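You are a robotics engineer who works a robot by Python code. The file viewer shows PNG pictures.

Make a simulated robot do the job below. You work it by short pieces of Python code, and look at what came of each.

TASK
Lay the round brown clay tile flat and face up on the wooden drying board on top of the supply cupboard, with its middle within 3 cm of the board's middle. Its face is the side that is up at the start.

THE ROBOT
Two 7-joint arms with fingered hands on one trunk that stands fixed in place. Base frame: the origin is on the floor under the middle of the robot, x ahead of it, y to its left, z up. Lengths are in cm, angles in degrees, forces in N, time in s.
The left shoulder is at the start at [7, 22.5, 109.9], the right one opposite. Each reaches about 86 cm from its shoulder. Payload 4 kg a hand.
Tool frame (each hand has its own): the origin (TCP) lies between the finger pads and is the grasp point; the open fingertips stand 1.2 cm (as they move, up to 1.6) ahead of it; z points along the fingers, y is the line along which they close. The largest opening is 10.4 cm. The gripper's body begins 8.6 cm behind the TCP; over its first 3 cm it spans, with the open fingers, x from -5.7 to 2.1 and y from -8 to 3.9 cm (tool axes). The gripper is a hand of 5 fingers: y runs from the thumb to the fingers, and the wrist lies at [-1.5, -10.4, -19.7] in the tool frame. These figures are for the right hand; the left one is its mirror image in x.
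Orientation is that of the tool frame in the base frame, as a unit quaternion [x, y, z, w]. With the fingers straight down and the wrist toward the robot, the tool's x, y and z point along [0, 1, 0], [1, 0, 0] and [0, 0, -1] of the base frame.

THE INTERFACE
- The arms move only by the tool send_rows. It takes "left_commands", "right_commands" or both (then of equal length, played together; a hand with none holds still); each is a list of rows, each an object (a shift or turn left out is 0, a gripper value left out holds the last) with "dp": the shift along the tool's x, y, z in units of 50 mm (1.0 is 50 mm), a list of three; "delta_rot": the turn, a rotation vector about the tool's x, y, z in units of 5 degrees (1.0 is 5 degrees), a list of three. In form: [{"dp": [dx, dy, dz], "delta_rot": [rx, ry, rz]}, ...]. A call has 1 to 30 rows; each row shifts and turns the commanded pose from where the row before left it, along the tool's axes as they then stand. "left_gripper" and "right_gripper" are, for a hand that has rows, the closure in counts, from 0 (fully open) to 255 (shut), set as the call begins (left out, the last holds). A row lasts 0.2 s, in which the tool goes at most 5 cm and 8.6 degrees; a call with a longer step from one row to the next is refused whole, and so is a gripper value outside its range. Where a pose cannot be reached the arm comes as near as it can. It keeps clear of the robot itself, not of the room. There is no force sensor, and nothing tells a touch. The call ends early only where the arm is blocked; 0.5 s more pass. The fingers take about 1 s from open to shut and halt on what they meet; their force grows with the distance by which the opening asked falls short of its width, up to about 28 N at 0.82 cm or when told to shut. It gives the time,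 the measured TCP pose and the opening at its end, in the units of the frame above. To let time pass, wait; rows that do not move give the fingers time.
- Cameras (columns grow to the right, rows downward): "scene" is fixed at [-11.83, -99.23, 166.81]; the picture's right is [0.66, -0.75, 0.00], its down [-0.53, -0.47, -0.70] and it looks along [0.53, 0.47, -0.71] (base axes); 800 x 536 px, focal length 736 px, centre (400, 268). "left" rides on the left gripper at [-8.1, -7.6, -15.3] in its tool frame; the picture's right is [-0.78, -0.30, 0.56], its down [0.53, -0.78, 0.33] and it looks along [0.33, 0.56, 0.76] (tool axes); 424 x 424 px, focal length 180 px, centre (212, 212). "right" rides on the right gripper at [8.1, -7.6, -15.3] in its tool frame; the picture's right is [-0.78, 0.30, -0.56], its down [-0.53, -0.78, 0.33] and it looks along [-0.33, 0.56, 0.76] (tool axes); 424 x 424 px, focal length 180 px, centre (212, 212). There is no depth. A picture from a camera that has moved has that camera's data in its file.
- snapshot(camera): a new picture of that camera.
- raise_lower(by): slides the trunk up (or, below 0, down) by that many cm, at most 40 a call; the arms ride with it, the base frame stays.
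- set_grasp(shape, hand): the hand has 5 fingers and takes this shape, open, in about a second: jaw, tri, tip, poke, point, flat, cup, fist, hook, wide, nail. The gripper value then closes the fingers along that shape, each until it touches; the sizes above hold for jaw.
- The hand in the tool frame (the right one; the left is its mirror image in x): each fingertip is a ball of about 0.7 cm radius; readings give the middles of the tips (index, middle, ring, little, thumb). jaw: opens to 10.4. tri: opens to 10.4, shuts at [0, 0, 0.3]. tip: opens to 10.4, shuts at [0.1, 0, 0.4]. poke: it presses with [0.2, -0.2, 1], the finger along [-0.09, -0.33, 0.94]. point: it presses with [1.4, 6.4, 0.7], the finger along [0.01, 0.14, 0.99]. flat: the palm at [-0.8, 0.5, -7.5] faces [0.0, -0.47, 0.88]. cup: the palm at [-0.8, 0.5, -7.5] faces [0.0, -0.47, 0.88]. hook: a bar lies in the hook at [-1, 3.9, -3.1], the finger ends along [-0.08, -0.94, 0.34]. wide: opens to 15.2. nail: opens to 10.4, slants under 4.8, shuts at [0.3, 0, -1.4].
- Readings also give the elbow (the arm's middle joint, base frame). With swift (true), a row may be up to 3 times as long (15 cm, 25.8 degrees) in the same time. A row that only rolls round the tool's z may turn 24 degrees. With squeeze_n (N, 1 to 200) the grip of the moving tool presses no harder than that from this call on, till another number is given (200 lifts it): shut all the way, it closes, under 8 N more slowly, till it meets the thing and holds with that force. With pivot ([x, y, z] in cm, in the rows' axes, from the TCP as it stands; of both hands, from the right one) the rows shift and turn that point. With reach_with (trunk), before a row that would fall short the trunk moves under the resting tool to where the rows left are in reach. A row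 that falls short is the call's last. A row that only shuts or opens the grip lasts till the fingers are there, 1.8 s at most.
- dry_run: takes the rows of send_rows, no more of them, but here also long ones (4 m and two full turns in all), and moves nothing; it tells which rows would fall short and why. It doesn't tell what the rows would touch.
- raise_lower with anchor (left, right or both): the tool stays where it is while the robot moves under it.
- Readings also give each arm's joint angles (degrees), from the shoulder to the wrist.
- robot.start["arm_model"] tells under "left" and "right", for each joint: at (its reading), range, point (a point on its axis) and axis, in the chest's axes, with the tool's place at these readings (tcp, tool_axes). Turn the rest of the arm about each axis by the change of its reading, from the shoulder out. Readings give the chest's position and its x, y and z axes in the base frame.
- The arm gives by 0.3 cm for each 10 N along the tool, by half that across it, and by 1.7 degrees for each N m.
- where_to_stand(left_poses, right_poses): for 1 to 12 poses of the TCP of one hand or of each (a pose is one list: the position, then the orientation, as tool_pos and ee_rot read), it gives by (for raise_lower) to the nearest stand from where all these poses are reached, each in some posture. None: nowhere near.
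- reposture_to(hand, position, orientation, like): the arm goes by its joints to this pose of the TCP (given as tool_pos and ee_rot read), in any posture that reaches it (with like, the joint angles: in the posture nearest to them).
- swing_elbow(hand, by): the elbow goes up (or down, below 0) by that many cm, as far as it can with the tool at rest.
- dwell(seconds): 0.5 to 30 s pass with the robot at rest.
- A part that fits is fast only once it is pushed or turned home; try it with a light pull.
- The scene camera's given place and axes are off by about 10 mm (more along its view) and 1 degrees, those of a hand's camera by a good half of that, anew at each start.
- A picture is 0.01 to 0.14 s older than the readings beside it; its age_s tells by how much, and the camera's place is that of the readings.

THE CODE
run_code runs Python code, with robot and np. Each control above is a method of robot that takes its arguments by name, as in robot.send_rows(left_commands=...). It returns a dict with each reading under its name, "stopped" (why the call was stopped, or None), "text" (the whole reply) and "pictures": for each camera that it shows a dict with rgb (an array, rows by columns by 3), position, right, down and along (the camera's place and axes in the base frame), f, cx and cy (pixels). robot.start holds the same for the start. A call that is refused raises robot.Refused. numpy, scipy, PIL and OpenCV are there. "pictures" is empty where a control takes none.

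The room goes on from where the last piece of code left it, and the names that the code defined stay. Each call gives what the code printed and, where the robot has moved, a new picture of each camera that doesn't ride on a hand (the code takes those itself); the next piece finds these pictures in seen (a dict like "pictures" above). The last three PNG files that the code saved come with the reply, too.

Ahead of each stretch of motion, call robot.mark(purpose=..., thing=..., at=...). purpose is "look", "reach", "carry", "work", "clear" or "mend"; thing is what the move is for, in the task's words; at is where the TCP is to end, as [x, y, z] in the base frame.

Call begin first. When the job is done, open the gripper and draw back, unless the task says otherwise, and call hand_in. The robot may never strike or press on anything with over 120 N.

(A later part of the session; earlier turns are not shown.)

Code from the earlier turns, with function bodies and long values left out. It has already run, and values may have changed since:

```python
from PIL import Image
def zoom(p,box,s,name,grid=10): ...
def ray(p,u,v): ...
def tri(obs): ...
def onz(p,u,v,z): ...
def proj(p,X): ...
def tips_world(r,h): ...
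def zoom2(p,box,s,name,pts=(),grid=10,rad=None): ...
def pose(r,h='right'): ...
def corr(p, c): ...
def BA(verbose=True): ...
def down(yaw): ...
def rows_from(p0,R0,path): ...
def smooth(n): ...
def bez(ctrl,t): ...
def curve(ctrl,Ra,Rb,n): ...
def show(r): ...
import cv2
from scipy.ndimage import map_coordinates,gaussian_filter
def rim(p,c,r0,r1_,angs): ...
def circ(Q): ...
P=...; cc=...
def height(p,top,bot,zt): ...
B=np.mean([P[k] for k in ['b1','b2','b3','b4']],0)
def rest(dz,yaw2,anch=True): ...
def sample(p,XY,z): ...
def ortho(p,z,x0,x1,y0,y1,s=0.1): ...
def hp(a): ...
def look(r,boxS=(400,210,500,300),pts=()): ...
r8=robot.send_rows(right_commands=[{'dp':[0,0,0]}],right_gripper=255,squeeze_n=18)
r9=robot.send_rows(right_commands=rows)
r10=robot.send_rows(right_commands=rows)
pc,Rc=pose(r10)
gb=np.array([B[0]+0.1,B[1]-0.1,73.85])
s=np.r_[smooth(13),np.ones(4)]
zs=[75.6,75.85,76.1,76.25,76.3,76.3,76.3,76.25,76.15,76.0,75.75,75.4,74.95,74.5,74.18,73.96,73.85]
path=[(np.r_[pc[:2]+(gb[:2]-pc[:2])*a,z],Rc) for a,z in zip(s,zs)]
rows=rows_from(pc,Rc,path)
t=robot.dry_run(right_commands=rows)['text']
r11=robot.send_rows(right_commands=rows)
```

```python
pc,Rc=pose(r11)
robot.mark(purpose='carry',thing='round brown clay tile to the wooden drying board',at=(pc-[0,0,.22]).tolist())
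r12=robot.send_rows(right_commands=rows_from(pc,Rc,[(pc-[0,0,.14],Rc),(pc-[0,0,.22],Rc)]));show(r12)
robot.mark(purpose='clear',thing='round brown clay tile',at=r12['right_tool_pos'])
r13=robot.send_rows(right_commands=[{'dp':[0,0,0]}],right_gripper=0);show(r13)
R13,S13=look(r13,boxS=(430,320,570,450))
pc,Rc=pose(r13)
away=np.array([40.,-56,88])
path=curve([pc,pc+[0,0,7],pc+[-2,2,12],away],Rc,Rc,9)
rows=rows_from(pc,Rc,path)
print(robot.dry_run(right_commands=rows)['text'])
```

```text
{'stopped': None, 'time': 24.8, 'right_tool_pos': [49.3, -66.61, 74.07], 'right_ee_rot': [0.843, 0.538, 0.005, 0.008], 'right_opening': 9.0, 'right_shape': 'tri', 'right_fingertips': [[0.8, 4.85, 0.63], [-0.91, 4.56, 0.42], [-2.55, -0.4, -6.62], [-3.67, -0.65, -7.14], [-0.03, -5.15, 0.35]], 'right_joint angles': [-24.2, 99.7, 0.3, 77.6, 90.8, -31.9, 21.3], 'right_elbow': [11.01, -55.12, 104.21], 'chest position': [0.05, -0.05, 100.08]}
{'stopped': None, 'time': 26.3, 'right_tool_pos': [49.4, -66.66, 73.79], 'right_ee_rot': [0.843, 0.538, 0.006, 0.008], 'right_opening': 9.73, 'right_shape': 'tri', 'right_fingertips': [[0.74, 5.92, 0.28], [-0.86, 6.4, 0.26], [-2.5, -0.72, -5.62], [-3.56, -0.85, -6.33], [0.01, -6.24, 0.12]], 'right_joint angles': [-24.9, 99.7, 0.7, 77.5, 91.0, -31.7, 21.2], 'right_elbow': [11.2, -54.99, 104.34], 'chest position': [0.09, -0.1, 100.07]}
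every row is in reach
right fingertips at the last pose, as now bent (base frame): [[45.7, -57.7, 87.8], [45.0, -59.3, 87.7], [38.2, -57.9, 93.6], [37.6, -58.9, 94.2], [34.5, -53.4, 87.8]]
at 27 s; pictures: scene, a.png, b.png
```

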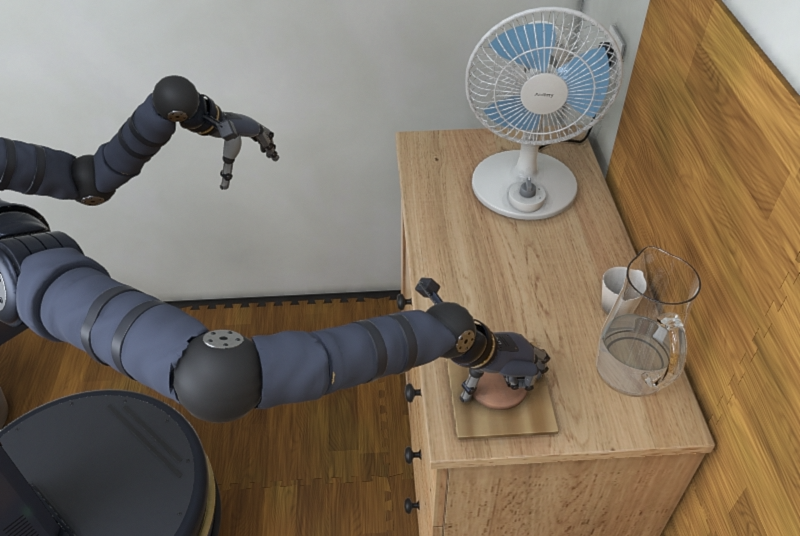

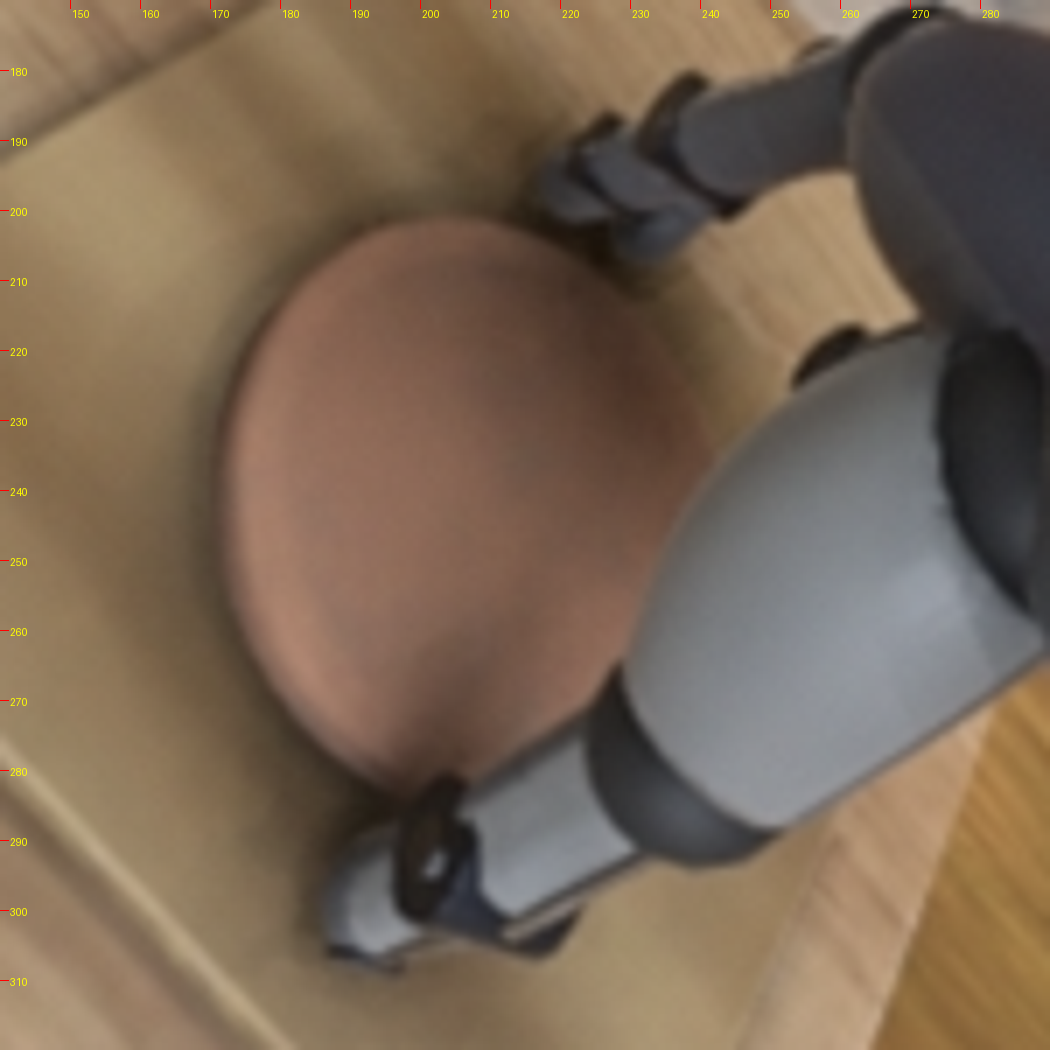

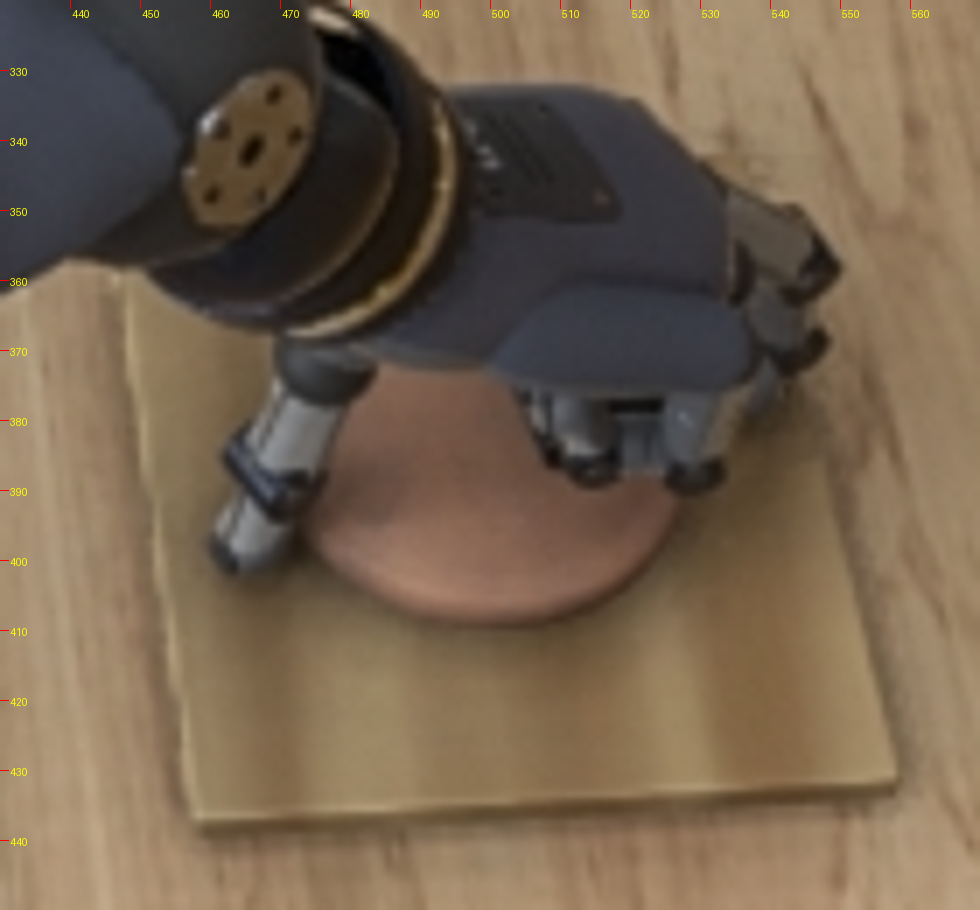

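```python
robot.mark(purpose='clear',thing='round brown clay tile',at=away.tolist())
r14=robot.send_rows(right_commands=rows);show(r14)
S14=robot.snapshot(camera='scene')['pictures']['scene']
R14=robot.snapshot(camera='right')['pictures']['right']
Vs=corr(S14,cc['S'])
mid=np.array([B[0],B[1],B[2]+0.8])
zoom2(Vs,(430,320,570,450),8,'a.png',[mid]+[mid+3*np.array([np.cos(t),np.sin(t),0]) for t in np.radians(np.arange(0,360,20))]+[P[k] for k in ['b1','b2','b3','b4']])
Image.fromarray(R14['rgb']).resize((848,848),Image.LANCZOS).save('b.png')
a=S14['rgb'].astype(float);red=gaussian_filter((a[...,0]-a[...,1])/(a.sum(2)+1),1)
sub=red[355:420,460:540]>0.095
n,lab,stats,cen=cv2.connectedComponentsWithStats(sub.astype(np.uint8))
i=1+np.argmax(stats[1:,4]);uv=cen[i]+[460.5,355.5]
X=onz(Vs,*uv,B[2]+0.5);print(stats[i],uv,X,'off the middle',np.linalg.norm(X[:2]-B[:2]))
```

```text
{'stopped': None, 'time': 29.1, 'right_tool_pos': [39.92, -55.92, 87.77], 'right_ee_rot': [0.843, 0.537, 0.005, 0.008], 'right_opening': 9.85, 'right_shape': 'tri', 'right_fingertips': [[0.74, 5.92, 0.28], [-0.9, 5.92, 0.42], [-2.5, -0.72, -5.62], [-3.77, -0.79, -6.2], [0.01, -5.9, 0.1]], 'right_joint angles': [21.3, 130.1, -40.7, 113.6, 97.5, -31.4, 36.7], 'right_elbow': [1.18, -48.53, 119.17], 'chest position': [-0.05, -0.08, 99.91]}
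[  19    4   51   51 1844] [505.53904555 383.4978308 ] [ 50.16022854 -67.10546613  73.16747212] off the middle 0.9932235127620932
at 29 s; pictures: scene, a.png, b.png
```

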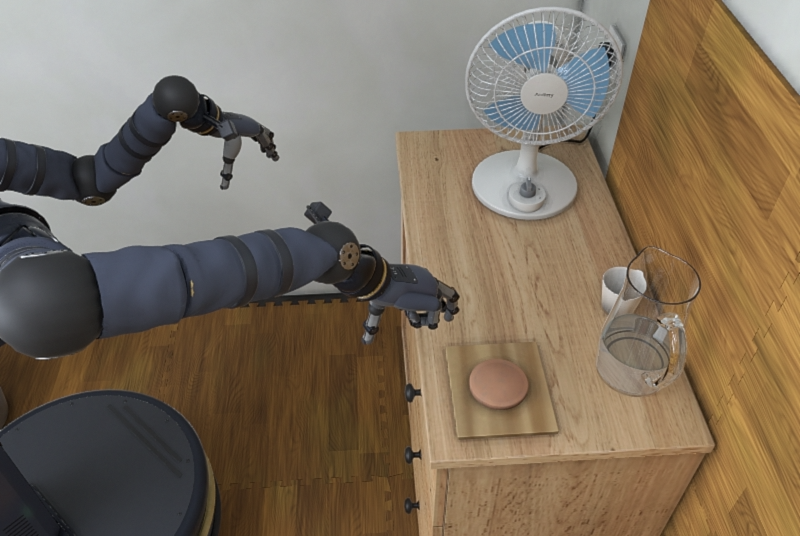

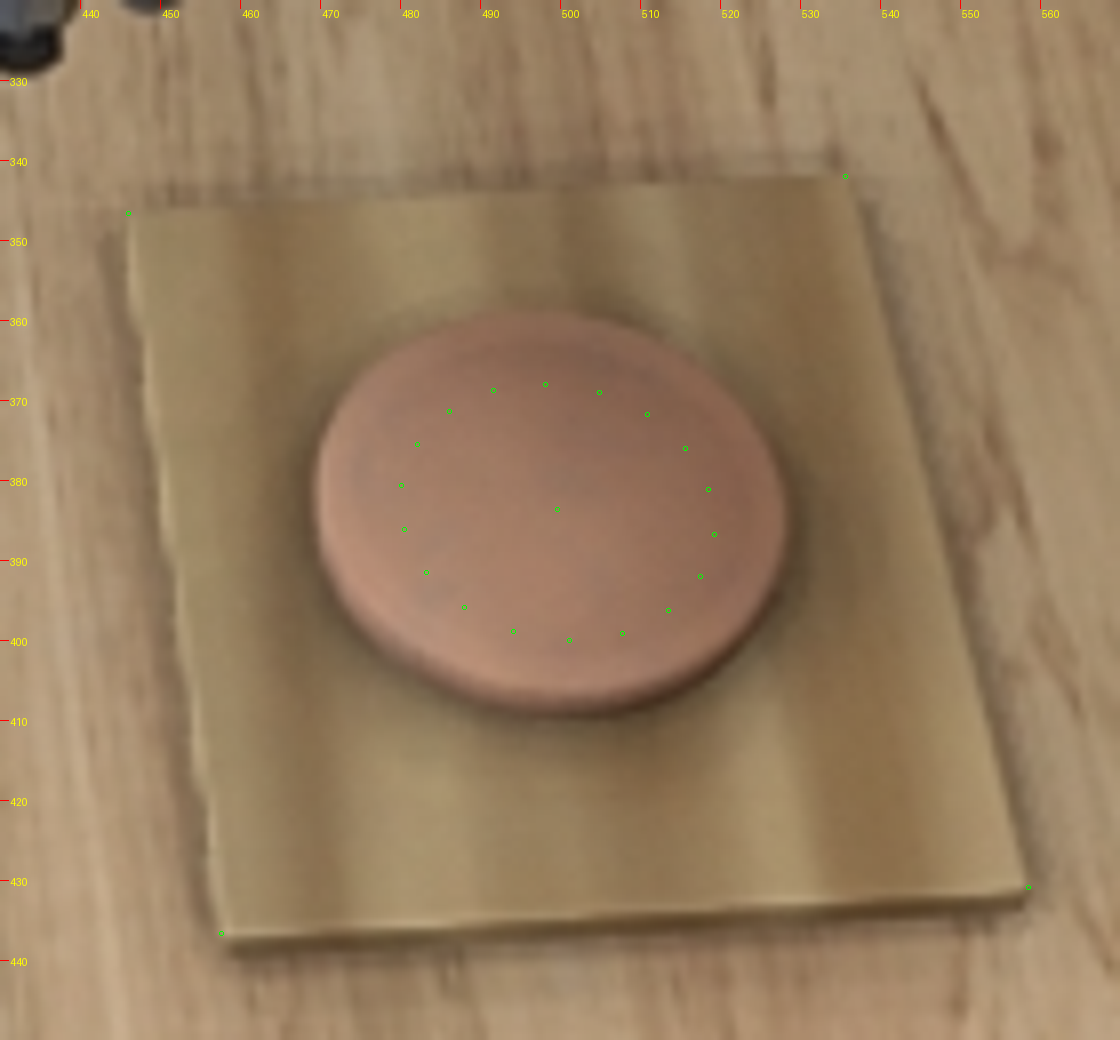

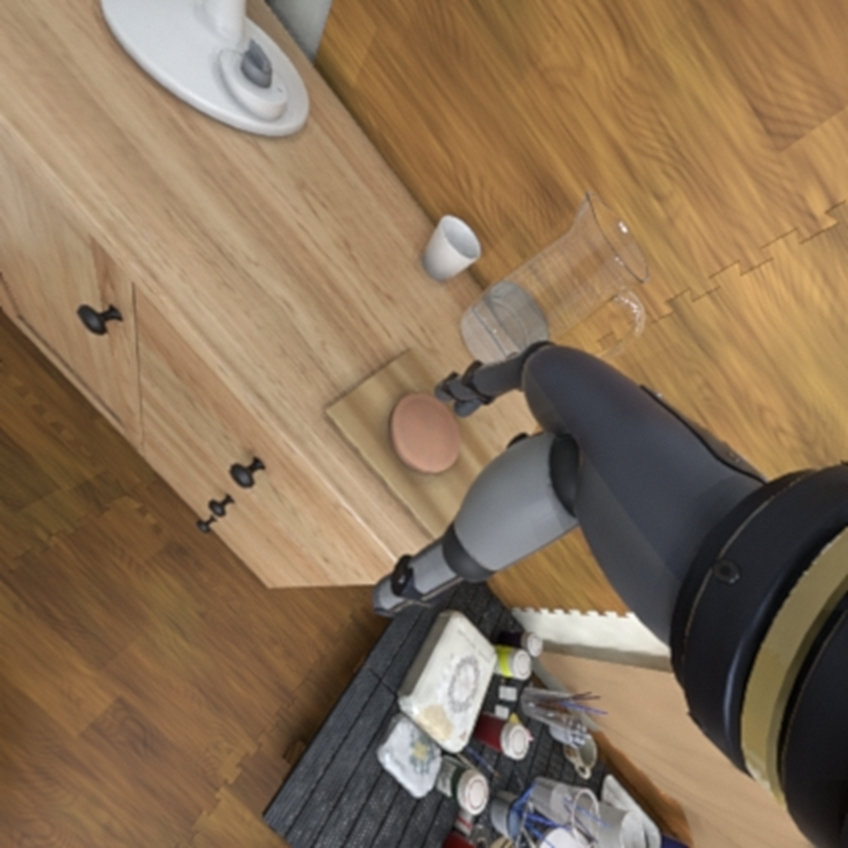

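Request:
hand_in()

```text
Handed in.
```

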